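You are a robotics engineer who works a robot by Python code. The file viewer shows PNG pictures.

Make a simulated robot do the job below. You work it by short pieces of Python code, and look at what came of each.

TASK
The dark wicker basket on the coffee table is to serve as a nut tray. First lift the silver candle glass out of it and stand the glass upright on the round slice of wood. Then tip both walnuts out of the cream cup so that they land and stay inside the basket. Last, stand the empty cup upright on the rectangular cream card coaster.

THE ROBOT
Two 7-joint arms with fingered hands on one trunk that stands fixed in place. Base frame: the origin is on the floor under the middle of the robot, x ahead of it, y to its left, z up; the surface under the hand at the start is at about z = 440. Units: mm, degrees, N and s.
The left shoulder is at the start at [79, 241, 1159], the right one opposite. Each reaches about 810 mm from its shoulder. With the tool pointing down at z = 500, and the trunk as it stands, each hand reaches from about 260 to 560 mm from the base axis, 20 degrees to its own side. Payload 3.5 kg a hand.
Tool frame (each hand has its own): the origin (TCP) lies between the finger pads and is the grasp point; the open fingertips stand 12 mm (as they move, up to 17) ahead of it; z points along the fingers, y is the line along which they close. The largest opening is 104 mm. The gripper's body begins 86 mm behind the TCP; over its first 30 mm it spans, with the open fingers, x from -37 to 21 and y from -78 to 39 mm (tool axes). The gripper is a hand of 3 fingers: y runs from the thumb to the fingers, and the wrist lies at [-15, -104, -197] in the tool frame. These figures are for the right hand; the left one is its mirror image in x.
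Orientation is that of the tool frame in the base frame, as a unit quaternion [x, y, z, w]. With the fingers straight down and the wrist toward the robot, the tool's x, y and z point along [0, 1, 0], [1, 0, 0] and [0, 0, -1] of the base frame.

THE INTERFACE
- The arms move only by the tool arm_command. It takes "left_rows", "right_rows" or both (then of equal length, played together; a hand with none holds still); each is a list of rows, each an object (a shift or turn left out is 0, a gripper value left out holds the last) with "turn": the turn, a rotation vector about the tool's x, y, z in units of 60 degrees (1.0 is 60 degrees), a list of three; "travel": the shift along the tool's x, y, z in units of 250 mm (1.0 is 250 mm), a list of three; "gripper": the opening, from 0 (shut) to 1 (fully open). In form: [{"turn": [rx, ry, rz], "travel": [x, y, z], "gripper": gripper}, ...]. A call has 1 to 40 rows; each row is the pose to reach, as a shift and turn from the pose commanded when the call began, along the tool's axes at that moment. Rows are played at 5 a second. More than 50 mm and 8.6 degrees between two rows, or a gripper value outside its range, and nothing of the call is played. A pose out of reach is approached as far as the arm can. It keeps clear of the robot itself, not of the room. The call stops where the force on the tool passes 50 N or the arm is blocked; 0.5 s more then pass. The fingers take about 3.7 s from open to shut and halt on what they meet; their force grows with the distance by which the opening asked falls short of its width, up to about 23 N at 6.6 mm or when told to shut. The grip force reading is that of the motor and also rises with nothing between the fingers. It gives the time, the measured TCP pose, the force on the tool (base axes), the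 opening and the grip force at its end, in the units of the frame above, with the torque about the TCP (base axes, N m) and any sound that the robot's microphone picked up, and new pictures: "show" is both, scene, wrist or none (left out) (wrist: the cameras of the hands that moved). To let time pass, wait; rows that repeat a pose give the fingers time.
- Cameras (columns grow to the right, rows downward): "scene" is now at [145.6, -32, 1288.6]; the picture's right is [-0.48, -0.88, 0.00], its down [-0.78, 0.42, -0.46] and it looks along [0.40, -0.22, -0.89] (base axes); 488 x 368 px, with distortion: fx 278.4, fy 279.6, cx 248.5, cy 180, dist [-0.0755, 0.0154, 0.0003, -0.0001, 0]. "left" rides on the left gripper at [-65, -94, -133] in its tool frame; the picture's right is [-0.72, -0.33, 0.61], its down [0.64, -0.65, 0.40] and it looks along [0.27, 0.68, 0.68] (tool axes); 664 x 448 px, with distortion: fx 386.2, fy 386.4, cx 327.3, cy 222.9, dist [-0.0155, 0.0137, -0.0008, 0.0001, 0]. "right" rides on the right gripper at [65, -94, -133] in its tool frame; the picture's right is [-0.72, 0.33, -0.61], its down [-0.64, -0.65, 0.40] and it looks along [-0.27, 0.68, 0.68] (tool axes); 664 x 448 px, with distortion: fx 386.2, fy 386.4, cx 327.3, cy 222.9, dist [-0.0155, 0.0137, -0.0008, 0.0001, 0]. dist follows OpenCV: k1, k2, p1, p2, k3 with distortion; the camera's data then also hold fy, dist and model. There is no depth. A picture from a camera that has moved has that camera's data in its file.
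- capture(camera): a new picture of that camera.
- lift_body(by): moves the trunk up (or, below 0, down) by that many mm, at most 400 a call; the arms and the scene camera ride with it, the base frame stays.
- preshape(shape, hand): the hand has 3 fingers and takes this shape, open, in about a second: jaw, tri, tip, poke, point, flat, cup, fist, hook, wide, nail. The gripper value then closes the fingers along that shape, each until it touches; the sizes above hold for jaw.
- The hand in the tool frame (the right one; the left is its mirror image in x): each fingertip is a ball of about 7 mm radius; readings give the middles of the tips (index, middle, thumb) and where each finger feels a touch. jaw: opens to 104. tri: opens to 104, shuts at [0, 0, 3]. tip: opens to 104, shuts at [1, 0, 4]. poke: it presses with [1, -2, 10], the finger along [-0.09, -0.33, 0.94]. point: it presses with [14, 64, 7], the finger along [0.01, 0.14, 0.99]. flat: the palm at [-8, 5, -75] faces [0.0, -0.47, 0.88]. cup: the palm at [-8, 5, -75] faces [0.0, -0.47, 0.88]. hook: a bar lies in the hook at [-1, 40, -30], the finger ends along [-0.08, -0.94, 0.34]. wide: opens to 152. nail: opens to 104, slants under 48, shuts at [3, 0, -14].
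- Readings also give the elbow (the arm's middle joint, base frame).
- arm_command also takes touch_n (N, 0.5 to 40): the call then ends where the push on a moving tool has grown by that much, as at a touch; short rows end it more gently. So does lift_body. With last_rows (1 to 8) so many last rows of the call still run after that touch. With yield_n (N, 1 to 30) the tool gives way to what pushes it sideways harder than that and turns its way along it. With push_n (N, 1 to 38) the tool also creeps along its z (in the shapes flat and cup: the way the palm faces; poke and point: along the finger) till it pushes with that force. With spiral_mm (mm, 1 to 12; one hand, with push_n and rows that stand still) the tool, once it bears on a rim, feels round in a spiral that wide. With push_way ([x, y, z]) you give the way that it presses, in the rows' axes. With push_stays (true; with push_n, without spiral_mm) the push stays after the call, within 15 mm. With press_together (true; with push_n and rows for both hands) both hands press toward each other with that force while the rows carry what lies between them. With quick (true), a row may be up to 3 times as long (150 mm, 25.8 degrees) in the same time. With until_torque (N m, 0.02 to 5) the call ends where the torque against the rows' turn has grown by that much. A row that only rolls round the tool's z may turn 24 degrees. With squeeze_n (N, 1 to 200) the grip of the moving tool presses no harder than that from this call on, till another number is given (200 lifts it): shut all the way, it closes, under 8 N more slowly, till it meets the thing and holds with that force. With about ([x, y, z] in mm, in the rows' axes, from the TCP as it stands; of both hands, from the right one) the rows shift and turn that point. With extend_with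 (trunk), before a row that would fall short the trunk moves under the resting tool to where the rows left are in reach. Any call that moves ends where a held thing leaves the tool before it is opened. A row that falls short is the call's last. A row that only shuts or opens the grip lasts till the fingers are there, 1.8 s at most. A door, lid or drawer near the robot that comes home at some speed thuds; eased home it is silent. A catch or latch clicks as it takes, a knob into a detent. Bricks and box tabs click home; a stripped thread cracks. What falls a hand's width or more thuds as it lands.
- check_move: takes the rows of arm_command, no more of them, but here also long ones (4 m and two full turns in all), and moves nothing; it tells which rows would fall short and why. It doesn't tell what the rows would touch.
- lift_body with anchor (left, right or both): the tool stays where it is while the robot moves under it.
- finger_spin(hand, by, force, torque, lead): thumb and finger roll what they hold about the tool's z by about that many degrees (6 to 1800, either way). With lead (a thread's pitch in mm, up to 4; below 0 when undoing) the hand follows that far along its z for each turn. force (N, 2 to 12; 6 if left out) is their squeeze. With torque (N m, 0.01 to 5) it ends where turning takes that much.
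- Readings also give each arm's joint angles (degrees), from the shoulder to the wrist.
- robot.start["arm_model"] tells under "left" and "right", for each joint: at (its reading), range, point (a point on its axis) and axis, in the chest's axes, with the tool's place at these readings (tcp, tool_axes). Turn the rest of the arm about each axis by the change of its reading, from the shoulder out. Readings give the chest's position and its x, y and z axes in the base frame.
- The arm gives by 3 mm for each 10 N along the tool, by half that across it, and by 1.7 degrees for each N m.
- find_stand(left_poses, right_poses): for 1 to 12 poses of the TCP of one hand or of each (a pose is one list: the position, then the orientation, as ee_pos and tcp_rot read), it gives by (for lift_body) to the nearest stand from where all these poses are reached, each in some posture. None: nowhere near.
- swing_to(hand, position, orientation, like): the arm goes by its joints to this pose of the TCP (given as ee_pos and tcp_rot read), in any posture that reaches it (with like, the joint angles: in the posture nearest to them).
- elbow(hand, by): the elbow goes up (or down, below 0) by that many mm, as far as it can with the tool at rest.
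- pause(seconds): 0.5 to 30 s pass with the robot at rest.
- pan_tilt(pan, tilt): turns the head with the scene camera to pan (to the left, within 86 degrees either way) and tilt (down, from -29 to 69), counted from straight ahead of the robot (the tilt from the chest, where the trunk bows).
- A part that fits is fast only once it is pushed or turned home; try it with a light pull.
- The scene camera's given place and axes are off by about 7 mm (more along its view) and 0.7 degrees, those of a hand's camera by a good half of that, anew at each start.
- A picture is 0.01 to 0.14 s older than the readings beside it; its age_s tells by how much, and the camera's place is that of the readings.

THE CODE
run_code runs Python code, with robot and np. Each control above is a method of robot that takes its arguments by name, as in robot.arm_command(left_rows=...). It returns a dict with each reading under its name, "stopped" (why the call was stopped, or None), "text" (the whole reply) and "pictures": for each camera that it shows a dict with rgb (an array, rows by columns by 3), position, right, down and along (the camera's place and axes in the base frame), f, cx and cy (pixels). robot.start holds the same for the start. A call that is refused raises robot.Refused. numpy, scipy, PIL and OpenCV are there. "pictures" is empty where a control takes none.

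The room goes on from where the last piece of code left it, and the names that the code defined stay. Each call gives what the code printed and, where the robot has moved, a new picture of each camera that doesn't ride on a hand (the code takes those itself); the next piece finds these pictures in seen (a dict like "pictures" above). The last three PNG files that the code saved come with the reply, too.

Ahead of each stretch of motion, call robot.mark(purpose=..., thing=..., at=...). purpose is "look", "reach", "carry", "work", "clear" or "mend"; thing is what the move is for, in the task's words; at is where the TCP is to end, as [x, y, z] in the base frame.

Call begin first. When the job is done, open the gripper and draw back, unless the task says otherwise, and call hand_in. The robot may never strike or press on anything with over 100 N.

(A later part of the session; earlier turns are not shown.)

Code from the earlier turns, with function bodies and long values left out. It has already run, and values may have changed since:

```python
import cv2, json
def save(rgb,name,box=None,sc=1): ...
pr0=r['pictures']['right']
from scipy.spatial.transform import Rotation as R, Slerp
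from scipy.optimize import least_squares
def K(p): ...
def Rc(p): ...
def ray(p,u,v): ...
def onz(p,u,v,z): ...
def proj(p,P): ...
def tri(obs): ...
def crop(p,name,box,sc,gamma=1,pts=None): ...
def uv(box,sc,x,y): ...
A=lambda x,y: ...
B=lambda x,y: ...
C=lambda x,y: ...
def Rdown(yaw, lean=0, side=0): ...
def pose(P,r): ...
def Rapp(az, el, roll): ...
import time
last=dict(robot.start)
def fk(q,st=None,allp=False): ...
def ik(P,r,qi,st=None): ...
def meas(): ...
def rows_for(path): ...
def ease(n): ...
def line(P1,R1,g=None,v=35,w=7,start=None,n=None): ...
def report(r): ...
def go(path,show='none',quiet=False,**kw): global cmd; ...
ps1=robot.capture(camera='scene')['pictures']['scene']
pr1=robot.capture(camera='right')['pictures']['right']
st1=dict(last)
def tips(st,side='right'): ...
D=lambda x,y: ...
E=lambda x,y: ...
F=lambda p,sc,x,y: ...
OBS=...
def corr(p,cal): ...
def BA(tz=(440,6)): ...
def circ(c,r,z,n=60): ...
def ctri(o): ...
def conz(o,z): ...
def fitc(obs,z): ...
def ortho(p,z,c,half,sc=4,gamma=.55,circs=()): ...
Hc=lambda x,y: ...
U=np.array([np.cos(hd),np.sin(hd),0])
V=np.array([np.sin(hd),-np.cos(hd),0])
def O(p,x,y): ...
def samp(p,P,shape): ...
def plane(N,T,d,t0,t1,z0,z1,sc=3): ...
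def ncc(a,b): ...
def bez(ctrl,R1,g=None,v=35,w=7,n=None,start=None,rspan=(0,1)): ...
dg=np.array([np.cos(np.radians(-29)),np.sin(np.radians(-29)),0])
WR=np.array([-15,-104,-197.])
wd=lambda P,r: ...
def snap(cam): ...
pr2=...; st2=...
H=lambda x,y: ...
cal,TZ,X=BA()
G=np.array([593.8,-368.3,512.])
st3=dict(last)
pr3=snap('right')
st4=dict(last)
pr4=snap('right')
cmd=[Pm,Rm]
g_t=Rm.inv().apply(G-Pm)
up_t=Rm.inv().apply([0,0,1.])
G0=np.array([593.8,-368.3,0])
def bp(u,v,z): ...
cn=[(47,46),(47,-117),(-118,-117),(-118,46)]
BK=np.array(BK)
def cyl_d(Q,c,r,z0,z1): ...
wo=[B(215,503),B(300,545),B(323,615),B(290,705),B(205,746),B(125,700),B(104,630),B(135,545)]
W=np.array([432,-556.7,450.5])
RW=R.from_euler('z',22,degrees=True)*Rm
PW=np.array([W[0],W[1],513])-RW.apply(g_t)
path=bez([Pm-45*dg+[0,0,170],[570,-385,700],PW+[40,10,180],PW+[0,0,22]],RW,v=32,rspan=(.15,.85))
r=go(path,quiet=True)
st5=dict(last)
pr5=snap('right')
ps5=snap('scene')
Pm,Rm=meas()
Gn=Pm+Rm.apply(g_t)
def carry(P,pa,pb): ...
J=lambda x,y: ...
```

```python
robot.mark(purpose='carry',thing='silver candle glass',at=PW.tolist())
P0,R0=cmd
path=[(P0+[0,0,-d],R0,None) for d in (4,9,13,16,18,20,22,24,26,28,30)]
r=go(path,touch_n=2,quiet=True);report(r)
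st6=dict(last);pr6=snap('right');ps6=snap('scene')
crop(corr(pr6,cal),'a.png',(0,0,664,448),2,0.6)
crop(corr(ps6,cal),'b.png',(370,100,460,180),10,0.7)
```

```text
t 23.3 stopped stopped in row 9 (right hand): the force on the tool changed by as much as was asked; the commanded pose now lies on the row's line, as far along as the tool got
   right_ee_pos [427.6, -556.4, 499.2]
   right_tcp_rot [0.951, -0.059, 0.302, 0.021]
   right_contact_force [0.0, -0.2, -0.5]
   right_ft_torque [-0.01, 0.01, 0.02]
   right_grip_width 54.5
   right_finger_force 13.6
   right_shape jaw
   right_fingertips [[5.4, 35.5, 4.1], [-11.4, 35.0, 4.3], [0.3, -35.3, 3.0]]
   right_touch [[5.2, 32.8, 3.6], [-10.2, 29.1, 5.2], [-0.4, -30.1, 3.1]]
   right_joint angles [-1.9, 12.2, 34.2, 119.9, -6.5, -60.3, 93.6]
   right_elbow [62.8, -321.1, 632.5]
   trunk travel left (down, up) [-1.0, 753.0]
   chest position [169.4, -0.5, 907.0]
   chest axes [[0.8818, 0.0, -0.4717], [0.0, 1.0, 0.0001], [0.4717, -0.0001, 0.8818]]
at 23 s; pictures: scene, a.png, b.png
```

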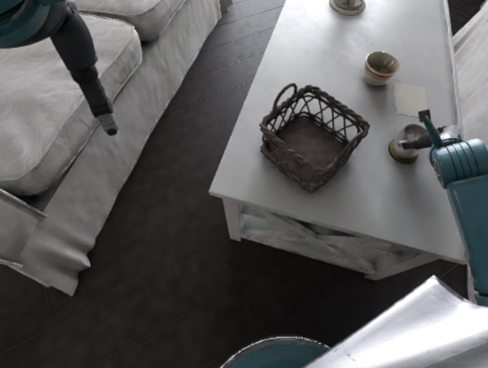

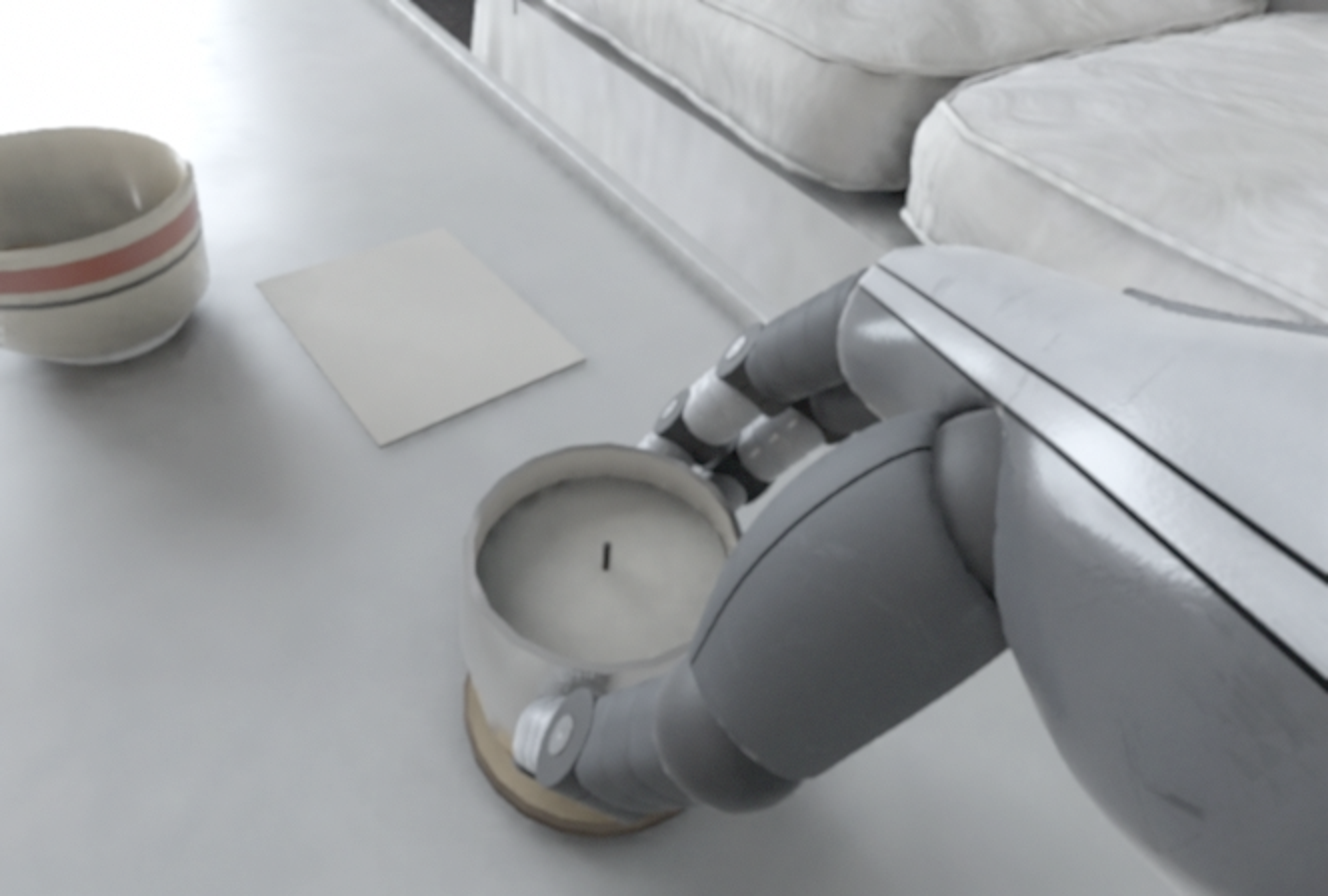

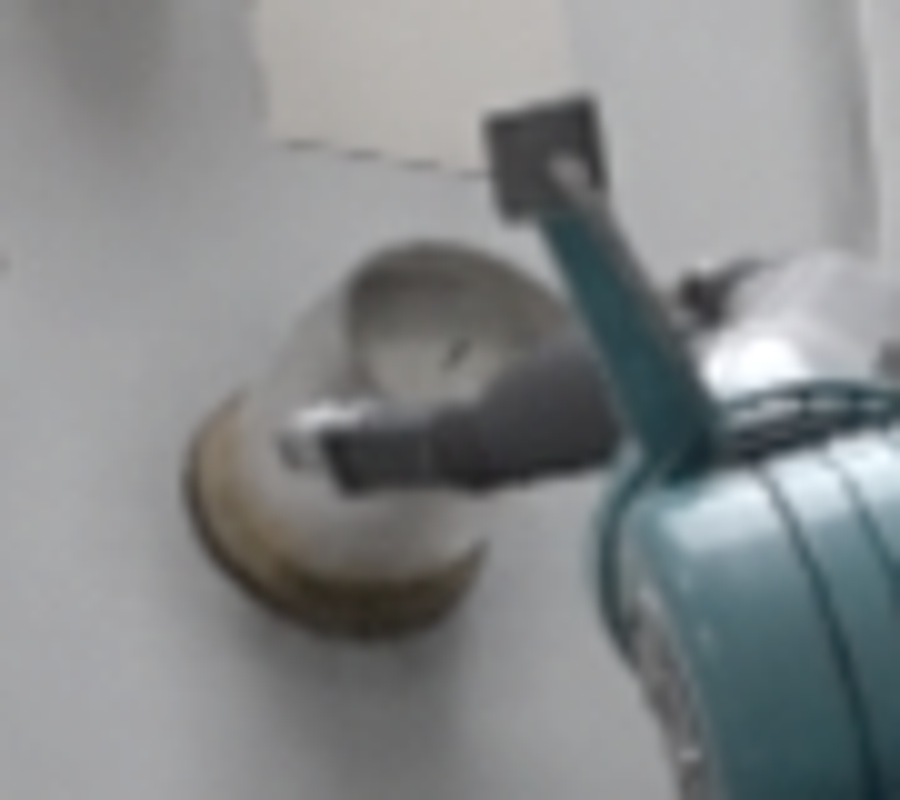

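```python
def tool_on_x(u,v,x,p=pr1,st=st1):
    pc=corr(p,cal);Rr=R.from_quat(st['right_tcp_rot']);o=Rr.inv().apply(pc['position']-st['right_ee_pos']);d=Rr.inv().apply(ray(pc,u/2-.5,v/2-.5));return o+d*(x-o[0])/d[0]
for n,dip,pip,ip in [(104,(693,378),(738,350),(534,793)),(70.7,(676,400),(737,347),(546,769)),(55,(669,411),(736,349),(560,735))]:
    print(n,tool_on_x(*dip,17),tool_on_x(*pip,19),tool_on_x(*ip,12.7))
J6=lambda x,y:F(pr6,2,x,y);J3=lambda x,y:F(pr3,2,x,y)
for n,a,b,c in [('c1',J(391,484),J6(381,445),J3(655,211)),('c2',J(270,322),J6(256,283),J3(476,147)),('c3',J(447,263),J6(444,228),J3(562,97)),('c4',J(584,397),J6(586,359),J3(729,151))]: OBS[n]+=[a,b,c]
OBS['wick'].append(J3(607,556))
cal,TZ,X=BA()
crop(pr3,'a.png',(125,5,255,115),9,0.7);crop(pr5,'b.png',(0,80,130,215),8,0.7)
```

```text
104 [ 17.   48.6 -17. ] [ 19.   39.8 -38.2] [ 12.7 -54.4 -21.6]
70.7 [ 17.   42.6 -13.4] [ 19.   41.8 -37.1] [ 12.7 -50.6 -22. ]
55 [ 17.   39.  -12.5] [ 19.   41.1 -37. ] [ 12.7 -44.8 -21.6]
{'s': [7.81, -0.73, 8.7, -0.23, 0.23, -0.13], 'r': [0.72, 1.7, 1.83, 0.04, 0.28, 0.3], 'l': [0.27, -1.44, 0.09, 0.03, 0.2, -0.12]} table 442.1876782389693 cost 37.03645391299015
wick [ 594.2 -368.7  507.6] [[-0.4, -0.0], [-0.4, 0.4], [-0.1, -0.3], [0.0, -0.1], [0.8, -0.5], [-0.6, 0.2]]
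glassrim [ 592.2 -368.3  512.6] [[0.1, -0.4], [0.2, 0.3], [0.1, -0.0], [-0.1, 0.1]]
nearbot [ 446.2 -288.3  449.5] [[-0.8, -0.5], [0.0, -0.2], [0.2, 0.2], [0.4, 0.2]]
rightbot [ 491.5 -439.4  446.2] [[0.0, 0.0], [-0.0, -0.0]]
wood [ 431.1 -556.6  450. ] [[-0.1, 0.2], [-0.3, -0.2], [-0.0, -0.3]]
c1 [ 531.  -630.4  443.3] [[-0.5, 0.3], [0.3, 0.2], [0.7, 0.1], [0.3, -0.4], [0.4, 0.5], [-1.6, -0.9], [-0.0, 0.3]]
c2 [ 621.  -703.   443.8] [[0.9, -0.4], [0.2, -0.5], [0.0, 0.1], [0.6, -0.3], [1.0, 1.6], [-0.6, 0.0], [-0.6, -0.2]]
c3 [ 566.9 -773.8  443.7] [[-0.1, 0.1], [-0.0, -0.0], [0.9, -0.6], [1.2, 1.2], [-1.0, -1.0], [-0.9, 0.4]]
c4 [ 474.9 -697.3  444.2] [[-0.2, -0.3], [0.1, -0.0], [0.1, 0.3], [1.4, 0.4], [-0.7, -0.9], [-0.2, 0.9]]
cuprim [ 662.8 -665.   497. ] [[0.5, -0.0], [-0.3, 0.4], [-0.4, 0.1], [0.1, -0.0]]
tc [560.2 -90.9 441. ] [[-0.2, -0.2], [0.1, -0.1], [0.2, -0.0], [0.2, 0.1], [-0.1, -0.2]]
tfl [1321.1 -855.1  466.5] [[0.3, -0.1], [-0.1, -0.1]]
tfr [  943.9 -1290.5   441.5] [[-0.3, 0.3], [0.3, 0.0]]
at 23 s; pictures: a.png, b.png
```

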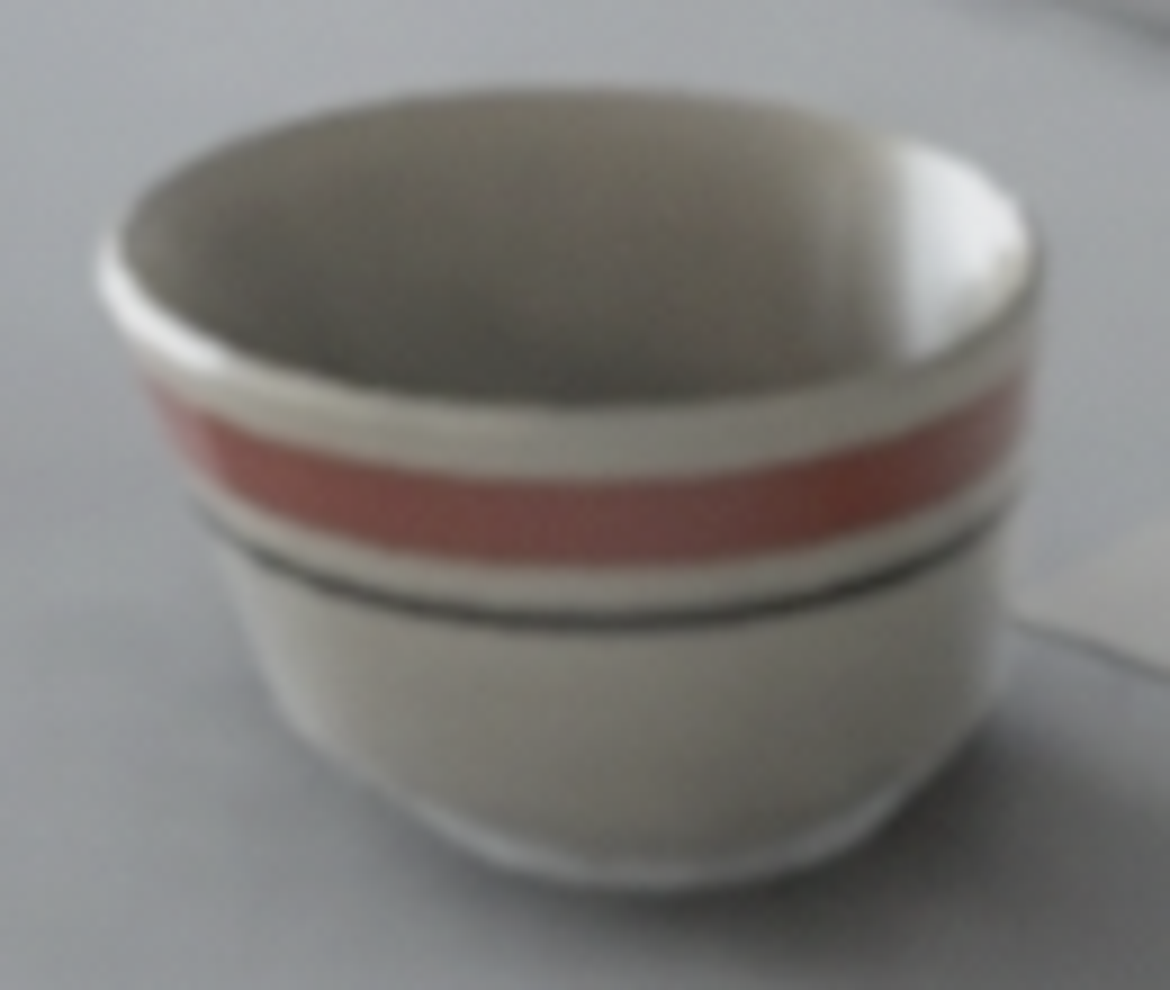

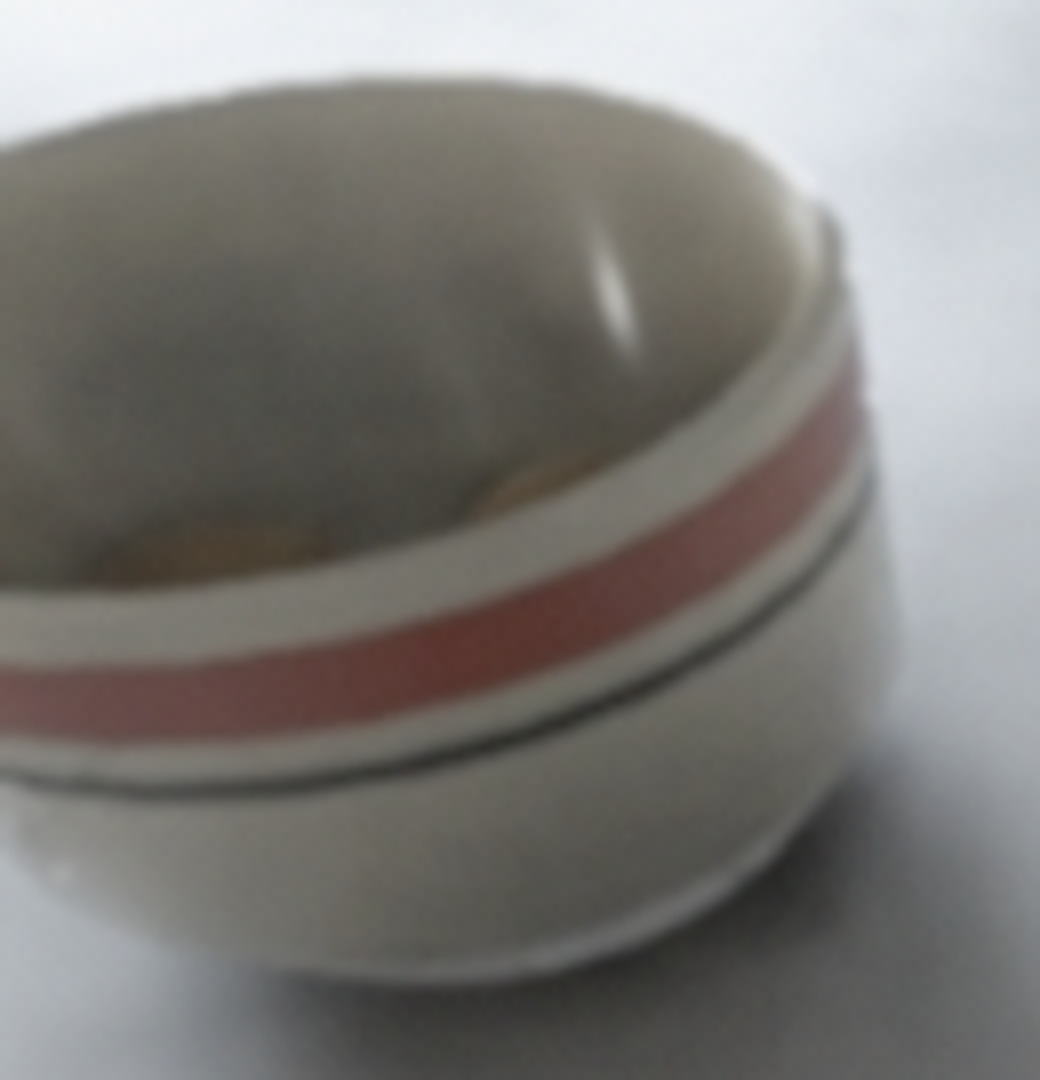

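```python
K3=lambda x,y:(pr3,*uv((125,5),9,x,y));K5=lambda x,y:(pr5,*uv((0,80),8,x,y));K2=lambda x,y:(pr2,*uv((100,45),9,x,y))
def raydist_circle(o,c,r,z):
    pc=corr(o[0],cal);q=proj(pc,circ(c,r,z,720));d=np.linalg.norm(q-[o[1],o[2]],axis=1);i=d.argmin();t=q[(i+1)%720]-q[i-1];t/=np.linalg.norm(t);e=np.array([o[1],o[2]])-q[i];return t[0]*e[1]-t[1]*e[0]
black=[K3(215,520),K3(300,573),K3(450,613),K3(620,626),K3(800,604),K3(930,562),K3(1000,515),K5(20,785),K5(200,797),K5(400,773),K5(600,712),K5(750,628),K5(850,525),K2(270,560),K2(400,607),K2(560,624),K2(750,602),K2(880,553),K2(935,512)]
rimtop=[K3(120,255),K3(200,165),K3(350,104),K3(550,87),K3(800,105),K3(1030,250),K3(900,360),K3(750,400),K3(570,412),K3(350,392),K5(10,155),K5(200,100),K5(420,78),K5(620,98),K5(818,270),K5(700,415),K5(500,520),K5(250,585),K5(50,597),K2(140,290),K2(300,145),K2(560,100),K2(800,128),K2(968,265),K2(800,412),K2(550,448),K2(320,425)]
s=least_squares(lambda x:[raydist_circle(o,x,x[2],x[3]) for o in black]+[raydist_circle(o,x,x[4],x[5]) for o in rimtop],[662,-664,42,478,45,500],diff_step=1e-4)
print(s.x,np.abs(s.fun).max());CU=np.array([s.x[0],s.x[1],s.x[5]])
def sil(o):
    pc=corr(o[0],cal);d=ray(pc,o[1],o[2]);e=CU[:2]-pc['position'][:2];t=e@d[:2]/(d[:2]@d[:2]);P=pc['position']+t*d;return round(np.hypot(*(P-CU)[:2]),1),round(P[2],1)
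print([sil(o) for o in [K3(92,275),K3(140,385),K3(190,490),K3(235,600),K3(275,690)]]);print([sil(o) for o in [K3(1048,270),K3(1035,400),K3(1020,500),K3(1008,600),K3(995,680)]])
print('inner',sil(K3(122,262)),sil(K3(1027,245)))
PROF=np.array([(441.5,24),(446,27),(453,35),(460,39),(470,41),(480,42.6),(490,44.6),(497,46.8),(499,46.8),(500.5,45.5)])
pts=[(circ(CU,r_,z_,90),(255,0,0)) for z_,r_ in PROF]
crop(corr(pr3,cal),'a.png',(125,5,255,115),9,0.7,pts);crop(corr(pr5,cal),'b.png',(0,80,130,215),8,0.7,pts)
```

```text
[ 660.1 -662.9   43.2  480.2   44.3  501.3] 1.7090026748484188
[(np.float64(47.2), np.float64(500.6)), (np.float64(45.3), np.float64(489.8)), (np.float64(43.1), np.float64(479.0)), (np.float64(41.3), np.float64(467.1)), (np.float64(39.4), np.float64(456.9))]
[(np.float64(46.3), np.float64(499.5)), (np.float64(44.1), np.float64(485.8)), (np.float64(41.7), np.float64(474.8)), (np.float64(39.6), np.float64(463.4)), (np.float64(37.5), np.float64(454.0))]
inner (np.float64(44.2), np.float64(501.5)) (np.float64(44.3), np.float64(501.8))
at 23 s; pictures: a.png, b.png
```

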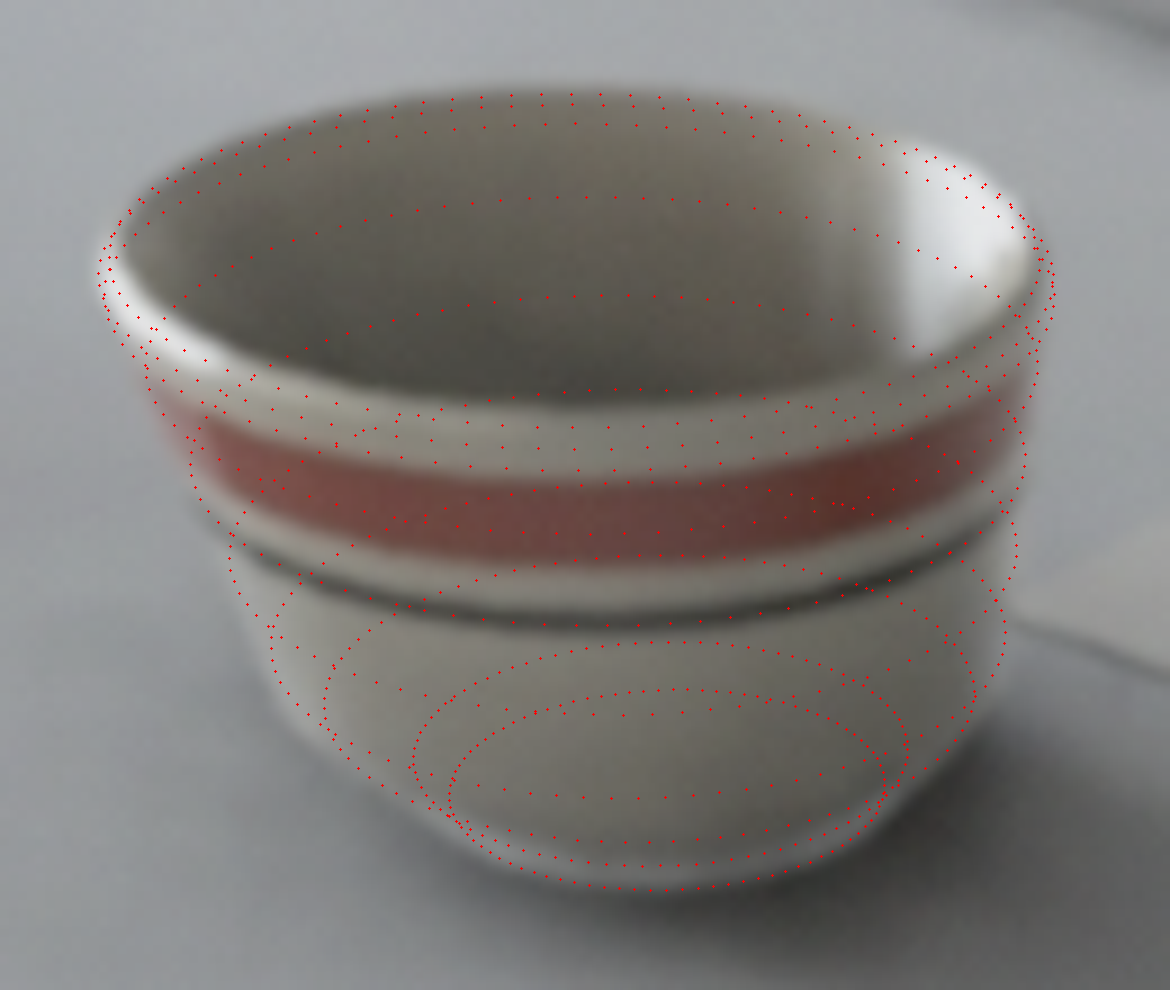

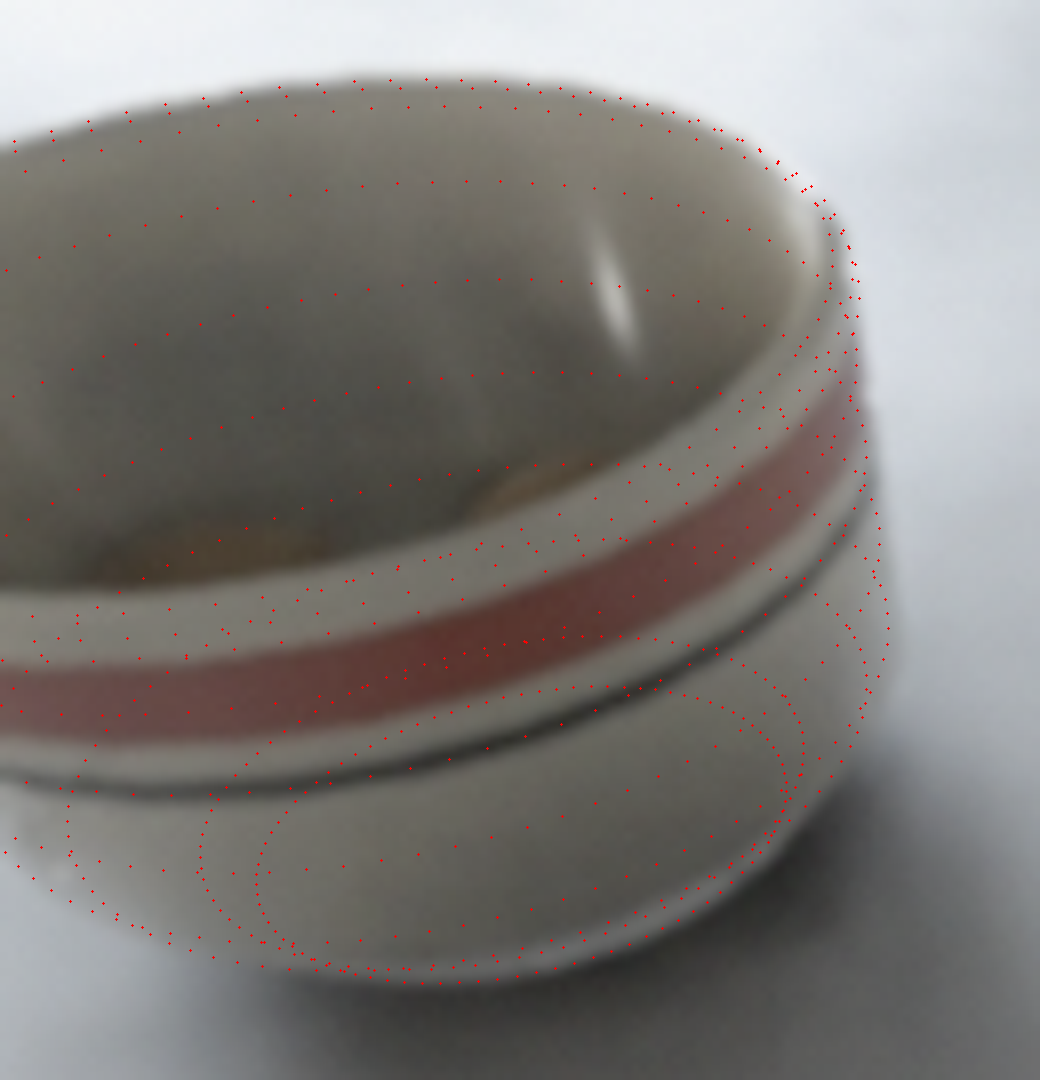

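```python
CU=np.array([660.3,-663,501.5])
PROF=np.array([(441.5,0),(441.5,24),(446,27.5),(452,35.5),(457,38.8),(480,43),(500,46.8),(501.5,45.5),(500,44),(480,40),(457,35.5),(448,25),(447,0)])
from scipy.ndimage import distance_transform_edt as edt, map_coordinates as mc
res=.25;zz0=380;m=np.zeros((int(300/res),int(200/res)),np.uint8)
cv2.fillPoly(m,[np.round(np.c_[PROF[:,1]/res,(PROF[:,0]-zz0)/res]).astype(np.int32)],1)
SDF=(edt(1-m)-edt(m))*res
from scipy.ndimage import gaussian_filter as gf
GZ,GR=np.gradient(gf(SDF,3))
def csdf(Q,nrm=False):
    d=Q[...,:2]-CU[:2];rr=np.linalg.norm(d,axis=-1);c=[(Q[...,2]-zz0)/res,rr/res];v=mc(SDF,c,order=1,mode='nearest')
    if not nrm: return v
    n=np.c_[d/rr[:,None]*mc(GR,c,order=1)[:,None],mc(GZ,c,order=1)];return v,n/np.linalg.norm(n,axis=1)[:,None]
def chain(f,y):
    if f<2:
        xs=(6,8,10,10) if f==0 else (-11,-11,-11,-11)
        J_=[(xs[0],y,4,6),(xs[1],np.interp(y,[20,35.5,41.6,58],[30,39.5,43,50]),np.interp(y,[35,42,58],[-13,-13.5,-16]),7.5),(xs[2],41.5,-37.3,8.5),(xs[3],22,-78,10)]
    else: J_=[(0,-y,3,6),(2,-np.interp(y,[20,35.3,43.4,59],[34,44.8,50,54.5]),-21.5,9.5),(7,-56,-55,13),(8,-50,-88,20)]
    J_=np.array(J_,float);s=np.linspace(0,3,25);return np.array([np.interp(s,range(4),J_[:,k]) for k in range(4)]).T
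YS=np.arange(58,30,-.5);CH=np.array([[chain(f,y) for y in YS] for f in range(3)])
def contacts(P,r):
    M=r.as_matrix();Q=CH[...,:3]@M.T+P;d=csdf(Q)-CH[...,3];dm=d.min(2);out=[]
    for f in range(3):
        i=np.argmax(dm[f]<0) if (dm[f]<0).any() else None
        if i is None: return None,dm[:,0]
        j=d[f,i].argmin();v,n=csdf(Q[f,i,j][None],True);out.append((Q[f,i,j]-n[0]*v[0],-n[0],YS[i],j/8))
    return out,dm[:,0]
def fang(cs):
    # smallest friction angle for a pure internal force: pairwise squeezes
    p=[c[0] for c in cs];n=[c[1] for c in cs];u=lambda a,b:(p[b]-p[a])/np.linalg.norm(p[b]-p[a]);best=99
    for w in (.35,.5,.65):
        for k in (-.1,0,.1,.2):
            Fs=[w*u(0,2)+k*u(0,1),(1-w)*u(1,2)+k*u(1,0),w*u(2,0)+(1-w)*u(2,1)]
            best=min(best,max(np.degrees(np.arccos(np.clip(f@m_/np.linalg.norm(f),-1,1))) for f,m_ in zip(Fs,n)))
    return best
def gpose(az,el,roll,fw,lat,z):
    a=np.radians(az);f=np.array([np.cos(a),np.sin(a),0]);l=np.array([np.sin(a),-np.cos(a),0])
    return np.array([CU[0],CU[1],z])+fw*f+lat*l,Rapp(az,el,roll)
t=time.time()
for el in (25,35,45,55):
  for roll in (90,100,110):
    best=[]
    for z in (464,468,472,476,480,484):
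      for fw in (-12,-8,-4,0,4,8):
        for lat in (-2,0,2,4,6):
            P,r=gpose(-10,el,roll,fw,lat,z);cs,cl=contacts(P,r)
            if cs is None or cl.min()<1.5: continue
            best.append((round(fang(cs),1),z,fw,lat,np.round(cl,1).tolist(),[(round(c[0][2]),float(c[2]),float(c[3])) for c in cs],round(wd(P,r)),np.round(P+r.apply(WR)).tolist()))
    best.sort(key=lambda b:b[0]);print(el,roll);[print('   ',*b) for b in best[:2]]
print(time.time()-t)
```

```text
25 90
    17.6 468 -8 6 [6.1, 13.8, 2.4] [(475, 41.5, 0.25), (458, 37.5, 0.0), (473, 53.0, 0.375)] 551 [487.0, -533.0, 538.0]
    17.7 468 -12 6 [8.3, 15.9, 4.1] [(473, 41.0, 0.0), (458, 36.5, 0.0), (469, 51.5, 0.125)] 549 [483.0, -532.0, 538.0]
25 100
    21.8 472 -8 -2 [2.7, 7.4, 4.6] [(478, 50.5, 0.875), (457, 46.5, 0.25), (481, 47.5, 0.125)] 539 [497.0, -525.0, 558.0]
    22.0 464 -4 -2 [2.0, 6.8, 4.7] [(473, 50.5, 1.125), (453, 43.0, 0.5), (474, 46.0, 0.25)] 547 [500.0, -526.0, 550.0]
25 110
    17.0 484 -8 -2 [3.3, 5.1, 2.4] [(480, 50.5, 0.625), (460, 50.5, 0.125), (500, 54.5, 0.25)] 528 [504.0, -529.0, 587.0]
    20.4 484 -12 -2 [5.4, 7.4, 2.8] [(475, 48.5, 0.125), (459, 49.0, 0.0), (500, 54.0, 0.125)] 525 [500.0, -528.0, 587.0]
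35 90
    19.3 468 -12 6 [5.0, 15.0, 2.8] [(473, 41.0, 0.125), (458, 36.0, 0.0), (471, 52.0, 0.25)] 539 [498.0, -535.0, 569.0]
    21.2 472 -12 4 [2.9, 12.7, 3.8] [(485, 45.0, 0.75), (462, 39.0, 0.0), (473, 50.5, 0.125)] 536 [498.0, -533.0, 573.0]
35 100
    22.5 464 -12 -2 [4.3, 11.4, 5.8] [(467, 46.5, 0.5), (452, 39.0, 0.125), (470, 45.5, 0.0)] 535 [510.0, -528.0, 580.0]
    23.3 468 -12 -2 [3.5, 10.6, 5.0] [(473, 47.5, 0.625), (454, 41.5, 0.0), (474, 46.0, 0.0)] 533 [510.0, -528.0, 584.0]
35 110
    17.8 484 -8 -2 [1.8, 6.2, 1.8] [(489, 51.5, 1.125), (461, 49.0, 0.0), (500, 55.0, 0.25)] 527 [524.0, -532.0, 615.0]
    21.8 484 -12 -2 [4.3, 8.8, 2.0] [(479, 48.5, 0.375), (461, 47.0, 0.0), (500, 55.0, 0.25)] 524 [520.0, -532.0, 615.0]
45 90
    25.0 464 -12 6 [1.6, 13.7, 1.8] [(472, 40.0, 0.375), (456, 34.0, 0.0), (475, 51.5, 0.625)] 539 [518.0, -538.0, 593.0]
45 100
    32.3 464 -12 0 [1.6, 12.2, 2.1] [(470, 44.0, 0.625), (454, 37.0, 0.125), (484, 48.5, 0.75)] 538 [532.0, -534.0, 606.0]
45 110
55 90
55 100
55 110
2.1255273818969727
at 23 s; pictures: none, as the robot has not moved
```

```python
pert=np.vstack([np.zeros(3),np.eye(3)*2,-np.eye(3)*2])
for el in (20,25,30,35):
  for roll in (85,90,95,100,105):
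    best=[]
    for z in range(466,486,2):
      for fw in (-14,-11,-8,-5):
        for lat in (-2,0,2,4,6,8):
            P,r=gpose(-15,el,roll,fw,lat,z);cs,cl=contacts(P,r)
            if cs is None or cl.min()<2.5: continue
            a=fang(cs)
            if a>26: continue
            aa=[]
            for d in pert[[0,1,3,4,6]]:
                c2,_=contacts(P+d,r);aa.append(fang(c2) if c2 else 60)
            best.append((round(np.mean(aa),1),round(max(aa),1),z,fw,lat,np.round(cl,1).tolist(),[(round(c[0][2]),float(c[2]),float(c[3])) for c in cs],round(wd(P,r)),np.round(P+r.apply(WR)).tolist()))
    best.sort(key=lambda b:b[0]);[print(el,roll,'  ',*b) for b in best[:1]]
```

```text
20 85    18.7 21.3 468 -8 6 [5.2, 13.4, 4.3] [(481, 43.5, 0.5), (461, 38.0, 0.0), (465, 51.5, 0.125)] 562 [491.0, -518.0, 513.0]
20 90    17.0 18.3 470 -8 4 [5.3, 12.0, 4.3] [(479, 44.5, 0.5), (459, 40.0, 0.0), (471, 51.0, 0.125)] 556 [495.0, -515.0, 523.0]
20 95    18.5 19.0 474 -8 0 [3.1, 8.3, 5.4] [(483, 49.5, 0.875), (460, 45.0, 0.0), (479, 48.5, 0.125)] 548 [499.0, -511.0, 536.0]
20 100    21.2 22.2 466 -8 -2 [4.6, 8.4, 6.5] [(468, 48.0, 0.5), (453, 42.5, 0.25), (474, 46.0, 0.0)] 549 [503.0, -510.0, 536.0]
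20 105    21.7 25.9 484 -8 -2 [2.6, 4.9, 2.7] [(485, 52.0, 0.875), (463, 50.5, 0.25), (500, 53.5, 0.375)] 534 [505.0, -511.0, 563.0]
25 85    18.5 22.0 484 -11 4 [2.8, 9.8, 4.1] [(500, 52.0, 0.875), (477, 42.0, 0.0), (481, 52.0, 0.125)] 541 [493.0, -516.0, 545.0]
25 90    17.9 18.3 470 -11 6 [7.3, 15.0, 3.3] [(476, 41.5, 0.125), (459, 37.5, 0.0), (471, 52.5, 0.125)] 547 [496.0, -518.0, 540.0]
25 95    18.9 20.1 472 -11 0 [4.1, 10.3, 6.3] [(478, 47.5, 0.5), (458, 43.5, 0.0), (476, 47.5, 0.0)] 541 [502.0, -512.0, 550.0]
25 100    22.3 23.8 466 -11 -2 [5.4, 10.2, 6.8] [(467, 47.0, 0.375), (452, 41.5, 0.125), (473, 46.0, 0.0)] 541 [506.0, -511.0, 552.0]
25 105    22.7 26.2 484 -11 -2 [3.7, 7.0, 3.1] [(484, 50.0, 0.625), (462, 48.5, 0.0), (500, 53.0, 0.375)] 528 [510.0, -513.0, 579.0]
30 85    21.5 25.4 484 -14 4 [3.5, 10.9, 5.1] [(500, 50.5, 0.75), (477, 41.0, 0.0), (480, 51.0, 0.0)] 532 [496.0, -517.0, 562.0]
30 90    19.4 21.2 470 -11 6 [5.9, 14.7, 2.8] [(477, 41.5, 0.25), (460, 37.0, 0.0), (473, 52.5, 0.25)] 542 [503.0, -519.0, 556.0]
30 95    19.9 22.4 472 -11 0 [3.0, 10.2, 5.4] [(481, 48.0, 0.75), (458, 43.5, 0.0), (475, 47.5, 0.0)] 536 [509.0, -514.0, 565.0]
30 100    22.5 22.7 466 -8 -2 [2.8, 8.6, 4.8] [(473, 49.0, 0.875), (454, 42.5, 0.25), (474, 46.0, 0.125)] 540 [517.0, -514.0, 567.0]
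30 105    22.4 24.9 484 -11 -2 [3.0, 7.5, 2.8] [(486, 50.5, 0.75), (463, 48.0, 0.0), (500, 53.5, 0.375)] 526 [518.0, -515.0, 593.0]
35 85    20.1 24.4 484 -14 4 [3.0, 10.3, 4.6] [(500, 51.5, 0.875), (477, 41.0, 0.0), (480, 51.0, 0.0)] 528 [503.0, -519.0, 577.0]
35 90    20.6 22.5 470 -14 6 [5.9, 15.8, 3.5] [(474, 41.0, 0.0), (460, 35.5, 0.0), (471, 51.5, 0.125)] 536 [508.0, -521.0, 571.0]
35 95    21.9 23.7 472 -14 2 [4.8, 13.4, 4.1] [(474, 44.0, 0.125), (459, 39.5, 0.0), (477, 49.0, 0.125)] 532 [514.0, -517.0, 580.0]
35 100    23.1 24.4 468 -11 -2 [2.9, 10.0, 4.6] [(474, 48.0, 0.75), (456, 42.5, 0.25), (478, 46.5, 0.25)] 535 [523.0, -515.0, 584.0]
35 105    25.7 27.8 484 -14 -2 [3.9, 9.7, 3.0] [(484, 48.5, 0.5), (464, 46.0, 0.0), (500, 53.0, 0.375)] 523 [525.0, -517.0, 607.0]
at 23 s; pictures: none, as the robot has not moved
```

```python
GL=np.array([433,-557.])
CO=np.mean([X[k] for k in('c1','c2','c3','c4')],0);print('coaster',CO)
def hand_sph(y=(45,40,51)):
    S_=[chain(f,y[f])[::2] for f in range(3)]
    body=[(8,18,-85,14),(-14,18,-85,14),(3,-5,-105,20),(-15,-5,-105,20),(-5,-35,-112,28),(-10,-55,-135,32),(-15,-72,-155,32),(-15,-104,-197,48),(70,-100,-140,22),(45,-90,-150,12),(25,-80,-155,14)]
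    return np.vstack(S_+[np.array(body,float)])
HS=hand_sph();HO=hand_sph((58,58,59))
def spheres(P,r,q=None,Hs=HS):
    Q=np.c_[P+r.apply(Hs[:,:3]),Hs[:,3]]
    if q is not None:
        pts=fk(q,allp=True)[2];ax=(pts[4]-pts[3]);fa=[(*(pts[3]+(pts[5]-pts[3])*s),42) for s in np.linspace(0,.9,10)];Q=np.vstack([Q,fa])
    return Q
def clear(Q):
    b=(np.linalg.norm(Q[:,None,:3]-BK[None],axis=2).min(1)-Q[:,3]-8).min();g=(cyl_d(Q,GL,30,440,515)-Q[:,3]).min();t=(Q[:,2]-Q[:,3]-442).min();return round(b),round(g),round(t)
qc=np.array(last['right_joint angles'])
for el,roll in((28,92),(32,93)):
  for az in (-25,-20,-15,-10,-5,0):
    P,r=gpose(az,el,roll,-9,3,472);q,e=ik(P,r,qc);print(el,az,q,round(e,1),fk(q,allp=True)[2][[3,5]].round().tolist(),clear(spheres(P,r,None,HO)),clear(spheres(P,r,q,HO)))
for az in (-5,5,10,15,20):
    P,r=gpose(az,30,92,-9,3,472);P=P+np.r_[(CO-CU)[:2],2];q,e=ik(P,r,qc);print('co',az,q,round(e,1),fk(q,allp=True)[2][[3,5]].round().tolist(),clear(spheres(P,r,q,HO)))
```

```text
coaster [ 548.4 -701.1  443.7]
28 -25 [ 46.9  21.3  19.   51.7 -55.2 -37.1 154. ] 0.0 [[302.0, -359.0, 643.0], [532.0, -491.0, 555.0]] (0, 50, 11) (-18, 50, 11)
28 -20 [ 45.7  19.7  25.8  53.6 -53.6 -29.1 145.2] 0.0 [[296.0, -354.0, 639.0], [518.0, -503.0, 555.0]] (7, 33, 11) (-9, 33, 11)
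28 -15 [ 48.8  14.1  42.5  54.5 -46.7 -17.  120. ] 0.0 [[308.0, -333.0, 636.0], [505.0, -516.0, 555.0]] (16, 18, 11) (0, 18, 11)
28 -10 [ 47.4  16.   42.6  54.3 -27.2 -13.6 101. ] 0.0 [[301.0, -343.0, 636.0], [492.0, -530.0, 555.0]] (30, 5, 11) (15, 5, 11)
28 -5 [ 43.5  21.5  34.6  53.1 -13.1 -12.3  96.5] 0.0 [[283.0, -367.0, 639.0], [481.0, -545.0, 555.0]] (45, -4, 11) (36, -4, 11)
28 0 [40.4 28.2 24.9 50.8 -0.7 -9.7 95.5] 0.0 [[268.0, -394.0, 649.0], [472.0, -561.0, 555.0]] (63, -7, 11) (56, -7, 11)
32 -25 [ 48.1  20.4  21.8  53.4 -49.2 -39.3 143.4] 0.0 [[308.0, -356.0, 645.0], [539.0, -494.0, 568.0]] (7, 59, 10) (-9, 59, 10)
32 -20 [ 46.8  19.3  27.3  55.4 -45.6 -32.6 133.9] 0.0 [[301.0, -353.0, 640.0], [525.0, -505.0, 568.0]] (14, 44, 10) (-3, 44, 10)
32 -15 [ 46.5  18.   33.5  56.4 -38.6 -25.9 120.1] 0.0 [[299.0, -349.0, 638.0], [512.0, -517.0, 568.0]] (22, 31, 10) (7, 31, 10)
32 -10 [ 45.5  19.1  35.2  56.4 -26.3 -21.8 106.4] 0.0 [[293.0, -355.0, 638.0], [499.0, -531.0, 568.0]] (33, 19, 10) (20, 19, 10)
32 -5 [ 43.1  23.   31.4  55.5 -13.  -19.3  98.2] 0.0 [[281.0, -372.0, 641.0], [489.0, -545.0, 568.0]] (47, 12, 10) (38, 12, 10)
32 0 [ 40.6  28.4  24.7  53.5   0.1 -16.4  93.2] 0.0 [[269.0, -395.0, 650.0], [479.0, -561.0, 568.0]] (63, 8, 10) (56, 8, 10)
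co -5 [ 20.   29.1  33.1  67.9   4.8 -15.1  98.9] 0.0 [[175.0, -401.0, 641.0], [372.0, -583.0, 563.0]] (128, 12, 13)
co 5 [ 13.7  43.7  17.1  60.7  14.2  -3.  109.2] 0.0 [[161.0, -456.0, 685.0], [355.0, -616.0, 563.0]] (156, 35, 13)
co 10 [ 30.6  27.2  52.8  55.6  72.  -29.7   6. ] 0.0 [[215.0, -399.0, 641.0], [348.0, -633.0, 563.0]] (166, 49, 13)
co 15 [ 34.7  29.2  58.1  49.1  74.6 -37.7  -5.4] 0.0 [[231.0, -409.0, 649.0], [343.0, -651.0, 563.0]] (177, 63, 13)
co 20 [ 42.3  31.5  69.5  40.5  67.3 -48.  -16.5] 0.0 [[256.0, -421.0, 664.0], [339.0, -669.0, 563.0]] (175, 76, 13)
at 23 s; pictures: none, as the robot has not moved
```

```python
PC,RC=gpose(-10,32,92,-11,3,471);cs,cl=contacts(PC,RC);print(PC,fang(cs),cl,[(round(c[0][2]),c[2],c[3]) for c in cs])
for ang in (32,20,12):
    dirn=np.array([np.cos(np.radians(-10))*np.cos(np.radians(ang)),np.sin(np.radians(-10))*np.cos(np.radians(ang)),-np.sin(np.radians(ang))])
    print(ang,[(contacts(PC-d*dirn,RC)[1].round(1).tolist(),clear(spheres(PC-d*dirn,RC,None,HO))[1]) for d in (10,20,30,45,60)])
c_t=RC.inv().apply(np.array([CU[0],CU[1],471.5])-PC);a_t=RC.inv().apply([0,0,1.])
CUPS=np.vstack([circ((0,0),r_,z_-471.5,16) for z_,r_ in [(441.5,24),(455,38),(480,43),(501,47)]])
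BC=bp(-35.5,-35.5,0);print(BC)
def pour_pose(hd,psi,t,center):
    Ru=R.from_euler('z',hd-psi+10,degrees=True)*RC
    d=np.array([np.cos(np.radians(hd)),np.sin(np.radians(hd)),0]);Rt=R.from_rotvec(np.cross([0,0,1],d)*np.radians(t));r=Rt*Ru
    return center-r.apply(c_t),r,np.c_[center+Rt.apply(CUPS),np.zeros(len(CUPS))]
for hd in (60,83,106,128,150):
  for psi in (0,20,40):
    d=np.array([np.cos(np.radians(hd)),np.sin(np.radians(hd)),0]);q=np.array([30,30,30,90,0,-20,95.]);out=[];qs=[]
    for t_,z in ((0,625),(30,620),(60,605),(90,590),(105,585),(120,585)):
        P,r,cq=pour_pose(hd,psi,t_,BC-30*d+[0,0,z]);q,e=ik(P,r,q);out.append((round(e),round(wd(P,r)),min(clear(np.vstack([spheres(P,r,q),cq])))));qs.append(q.round().astype(int).tolist())
    print(hd,psi,out,qs[0],qs[-1])
```

```text
[ 648.9 -664.   471. ] 19.608068469182193 [ 3.6 12.2  4. ] [(481, np.float64(45.0), np.float64(0.625)), (459, np.float64(40.0), np.float64(0.0)), (474, np.float64(50.0), np.float64(0.125))]
32 [([7.6, 16.0, 7.1], 16), ([11.7, 20.0, 10.1], 18), ([16.0, 24.0, 13.3], 21), ([22.6, 30.2, 19.0], 25), ([30.7, 37.5, 27.5], 29)]
20 [([8.5, 17.0, 7.9], 14), ([13.5, 21.8, 11.7], 14), ([18.6, 26.7, 15.7], 15), ([26.5, 34.5, 23.3], 16), ([34.8, 43.6, 32.2], 17)]
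12 [([9.0, 17.4, 8.3], 13), ([14.4, 22.7, 12.6], 12), ([20.1, 28.0, 17.1], 11), ([28.7, 36.8, 25.5], 10), ([37.9, 46.8, 35.5], 8)]
[ 549.9 -344.     0. ]
60 0 [(0, 341, 27), (0, 288, 27), (0, 282, 21), (0, 330, 18), (0, 367, 19), (0, 406, 18)] [-3, 34, 34, 120, 77, -46, 35] [121, 27, -135, 103, 59, -113, 92]
60 20 [(0, 283, 27), (1, 243, 27), (0, 253, 21), (0, 309, 18), (0, 345, 18), (0, 381, 17)] [-15, 39, 26, 133, 25, -33, 94] [40, 24, -40, 110, -59, -113, 22]
60 40 [(0, 245, 27), (8, 235, 27), (0, 268, 21), (0, 326, 19), (0, 357, 16), (0, 383, 8)] [-3, 13, 19, 142, 0, -53, 95] [24, 18, -31, 109, -84, -90, 35]
83 0 [(0, 423, 32), (0, 353, 31), (0, 301, 23), (0, 297, 18), (0, 317, 17), (0, 347, 16)] [20, 34, 33, 98, 91, -76, 9] [46, 35, -45, 118, -34, -113, 14]
83 20 [(0, 359, 34), (0, 296, 28), (0, 259, 19), (0, 272, 13), (0, 297, 12), (0, 326, 12)] [4, 32, 35, 115, 79, -53, 30] [23, 29, -30, 123, -58, -86, 19]
83 40 [(0, 299, 36), (0, 259, 30), (0, 255, 16), (0, 290, 4), (0, 317, 1), (0, 343, -2)] [-15, 45, 26, 130, 29, -30, 94] [13, 33, -29, 119, -78, -72, 45]
106 0 [(0, 500, 43), (0, 418, 42), (0, 335, 33), (0, 284, 20), (0, 284, 18), (0, 300, 14)] [-47, 111, 27, 73, 16, 61, 123] [-51, 145, 25, 129, 14, -103, 84]
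106 20 [(0, 439, 40), (0, 365, 35), (0, 298, 27), (0, 269, 13), (0, 278, 5), (0, 298, -1)] [22, 39, 28, 94, 95, -73, 7] [3, 11, 0, 130, -42, -35, -8]
106 40 [(0, 374, 42), (0, 318, 32), (0, 286, 15), (0, 294, -7), (0, 313, -17), (0, 336, -24)] [10, 32, 33, 112, 80, -58, 26] [-1, 0, 14, 121, -13, 5, -29]
128 0 [(0, 561, 26), (0, 474, 29), (0, 375, 22), (0, 295, 17), (0, 279, 17), (0, 283, 14)] [-64, 130, 34, 42, 17, 89, 120] [-44, 145, 6, 133, -12, -92, 86]
128 20 [(0, 509, 33), (0, 431, 33), (0, 351, 28), (0, 300, 20), (0, 297, 5), (0, 308, -9)] [-50, 114, 29, 70, 17, 63, 123] [8, 71, -28, 128, -57, -48, 55]
128 40 [(0, 448, 36), (0, 387, 33), (0, 342, 25), (0, 334, -3), (0, 346, -18), (0, 364, -19)] [18, 55, 13, 91, 113, -58, 1] [-7, 41, 3, 114, 41, 21, -54]
150 0 [(22, 606, 18), (0, 518, 20), (0, 415, 16), (0, 325, 15), (0, 302, 16), (0, 298, 12)] [-64, 145, 14, 30, 26, 103, 110] [-40, 109, 13, 130, -45, -55, 61]
150 20 [(0, 567, 18), (0, 489, 26), (0, 408, 22), (0, 351, 18), (0, 343, 14), (0, 348, -6)] [-64, 135, 25, 38, 25, 93, 118] [-6, 45, 12, 118, -59, 12, 42]
150 40 [(0, 514, 24), (0, 455, 26), (0, 408, 22), (0, 393, 15), (0, 401, -2), (0, 416, -15)] [-52, 116, 31, 67, 17, 64, 124] [-64, 109, 21, 100, 78, 75, -56]
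at 23 s; pictures: none, as the robot has not moved
```

```python
cmd=list(meas());P0,R0=cmd
zc=RC.as_matrix()[:,2];PREC=PC-45*zc
path=bez([P0+[-20,3,110],[520,-625,590],PREC-45*zc,PREC],RC,g=1.0,v=32,rspan=(.3,1))
q=np.array(last['right_joint angles'])
for P,r,g in path:
    q,e=ik(P,r,q);print(P,round(wd(P,r)),clear(spheres(P,r,q,hand_sph((48,48,48)))),clear(spheres(P,r,q,HO))[1])
print(robot.check_move(right_rows=rows_for(path+[(PC,RC,1)]))['text'])
```

```text
[ 427.  -556.3  502.7] 336 (73, 9, 45) 14
[ 425.8 -556.5  513.2] 329 (73, 12, 56) 19
[ 425.9 -558.1  530. ] 318 (75, 14, 73) 24
[ 432.  -563.9  550.8] 311 (75, 29, 93) 34
[ 449.  -576.3  567.1] 317 (79, 44, 110) 46
[ 473.7 -592.4  571.9] 337 (88, 52, 114) 54
[ 500.5 -608.5  567. ] 363 (99, 62, 109) 63
[ 526.4 -623.   556. ] 392 (108, 73, 97) 73
[ 550.  -635.1  541.8] 420 (97, 71, 82) 71
[ 570.5 -644.5  526.9] 446 (76, 57, 67) 57
[ 587.3 -651.   513.3] 468 (60, 42, 53) 42
[ 600.1 -654.9  502.9] 485 (48, 33, 42) 33
[ 608.4 -656.9  496.8] 495 (42, 27, 36) 27
[ 611.4 -657.4  494.8] 498 (40, 25, 34) 25
every row is in reach
right fingertips at the last pose, as now bent (base frame): [[649.0, -700.0, 472.0], [641.0, -697.0, 457.0], [659.0, -630.0, 469.0]]
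at 23 s; pictures: scene
```

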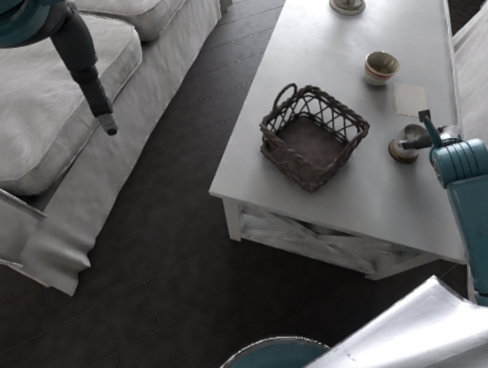

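```python
PREC=PC-55*zc
robot.mark(purpose='clear',thing='silver candle glass',at=(P0+[0,0,50]).tolist())
r=go([(P0,R0,0.8)],quiet=True);print(r['right_grip_width'],r['stopped'],r['time'])
if r['right_grip_width']>74:
    path=bez([P0+[-20,3,110],[520,-625,595],PREC-40*zc,PREC],RC,g=1.0,v=32,rspan=(.3,1))
    robot.mark(purpose='reach',thing='cream cup',at=PC.tolist())
    r=go(path,quiet=True)
report(r);print(cmd[0])
st7=dict(last);pr7=snap('right');ps7=snap('scene')
pts=[(circ(CU,46.8,500),(255,0,0)),(circ(CU,43,480.2),(0,255,0)),(circ(GL,29,514),(255,0,0))]
crop(corr(pr7,cal),'a.png',(0,0,664,448),2,0.7,pts)
crop(corr(ps7,cal),'b.png',(250,20,488,220),5,0.7,pts)
```

```text
83.6 None 24.7
t 27.8 stopped None
   right_ee_pos [604.2, -655.4, 498.5]
   right_tcp_rot [0.87, -0.09, 0.484, 0.031]
   right_contact_force [0.2, -0.3, -0.6]
   right_ft_torque [-0.03, 0.01, 0.0]
   right_grip_width 98.1
   right_finger_force 0.1
   right_shape jaw
   right_fingertips [[6.2, 57.8, 2.8], [-11.6, 58.6, 4.1], [-0.6, -59.8, 1.3]]
   right_joint angles [31.7, 19.0, 33.7, 76.4, -15.1, -30.6, 103.4]
   right_elbow [229.4, -354.9, 620.3]
   trunk travel left (down, up) [-1.0, 753.0]
   chest position [169.4, -0.4, 906.9]
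   chest axes [[0.8817, 0.0, -0.4718], [0.0, 1.0, 0.0], [0.4718, 0.0, 0.8817]]
[ 603.  -655.9  500.1]
at 29 s; pictures: scene, a.png, b.png
```

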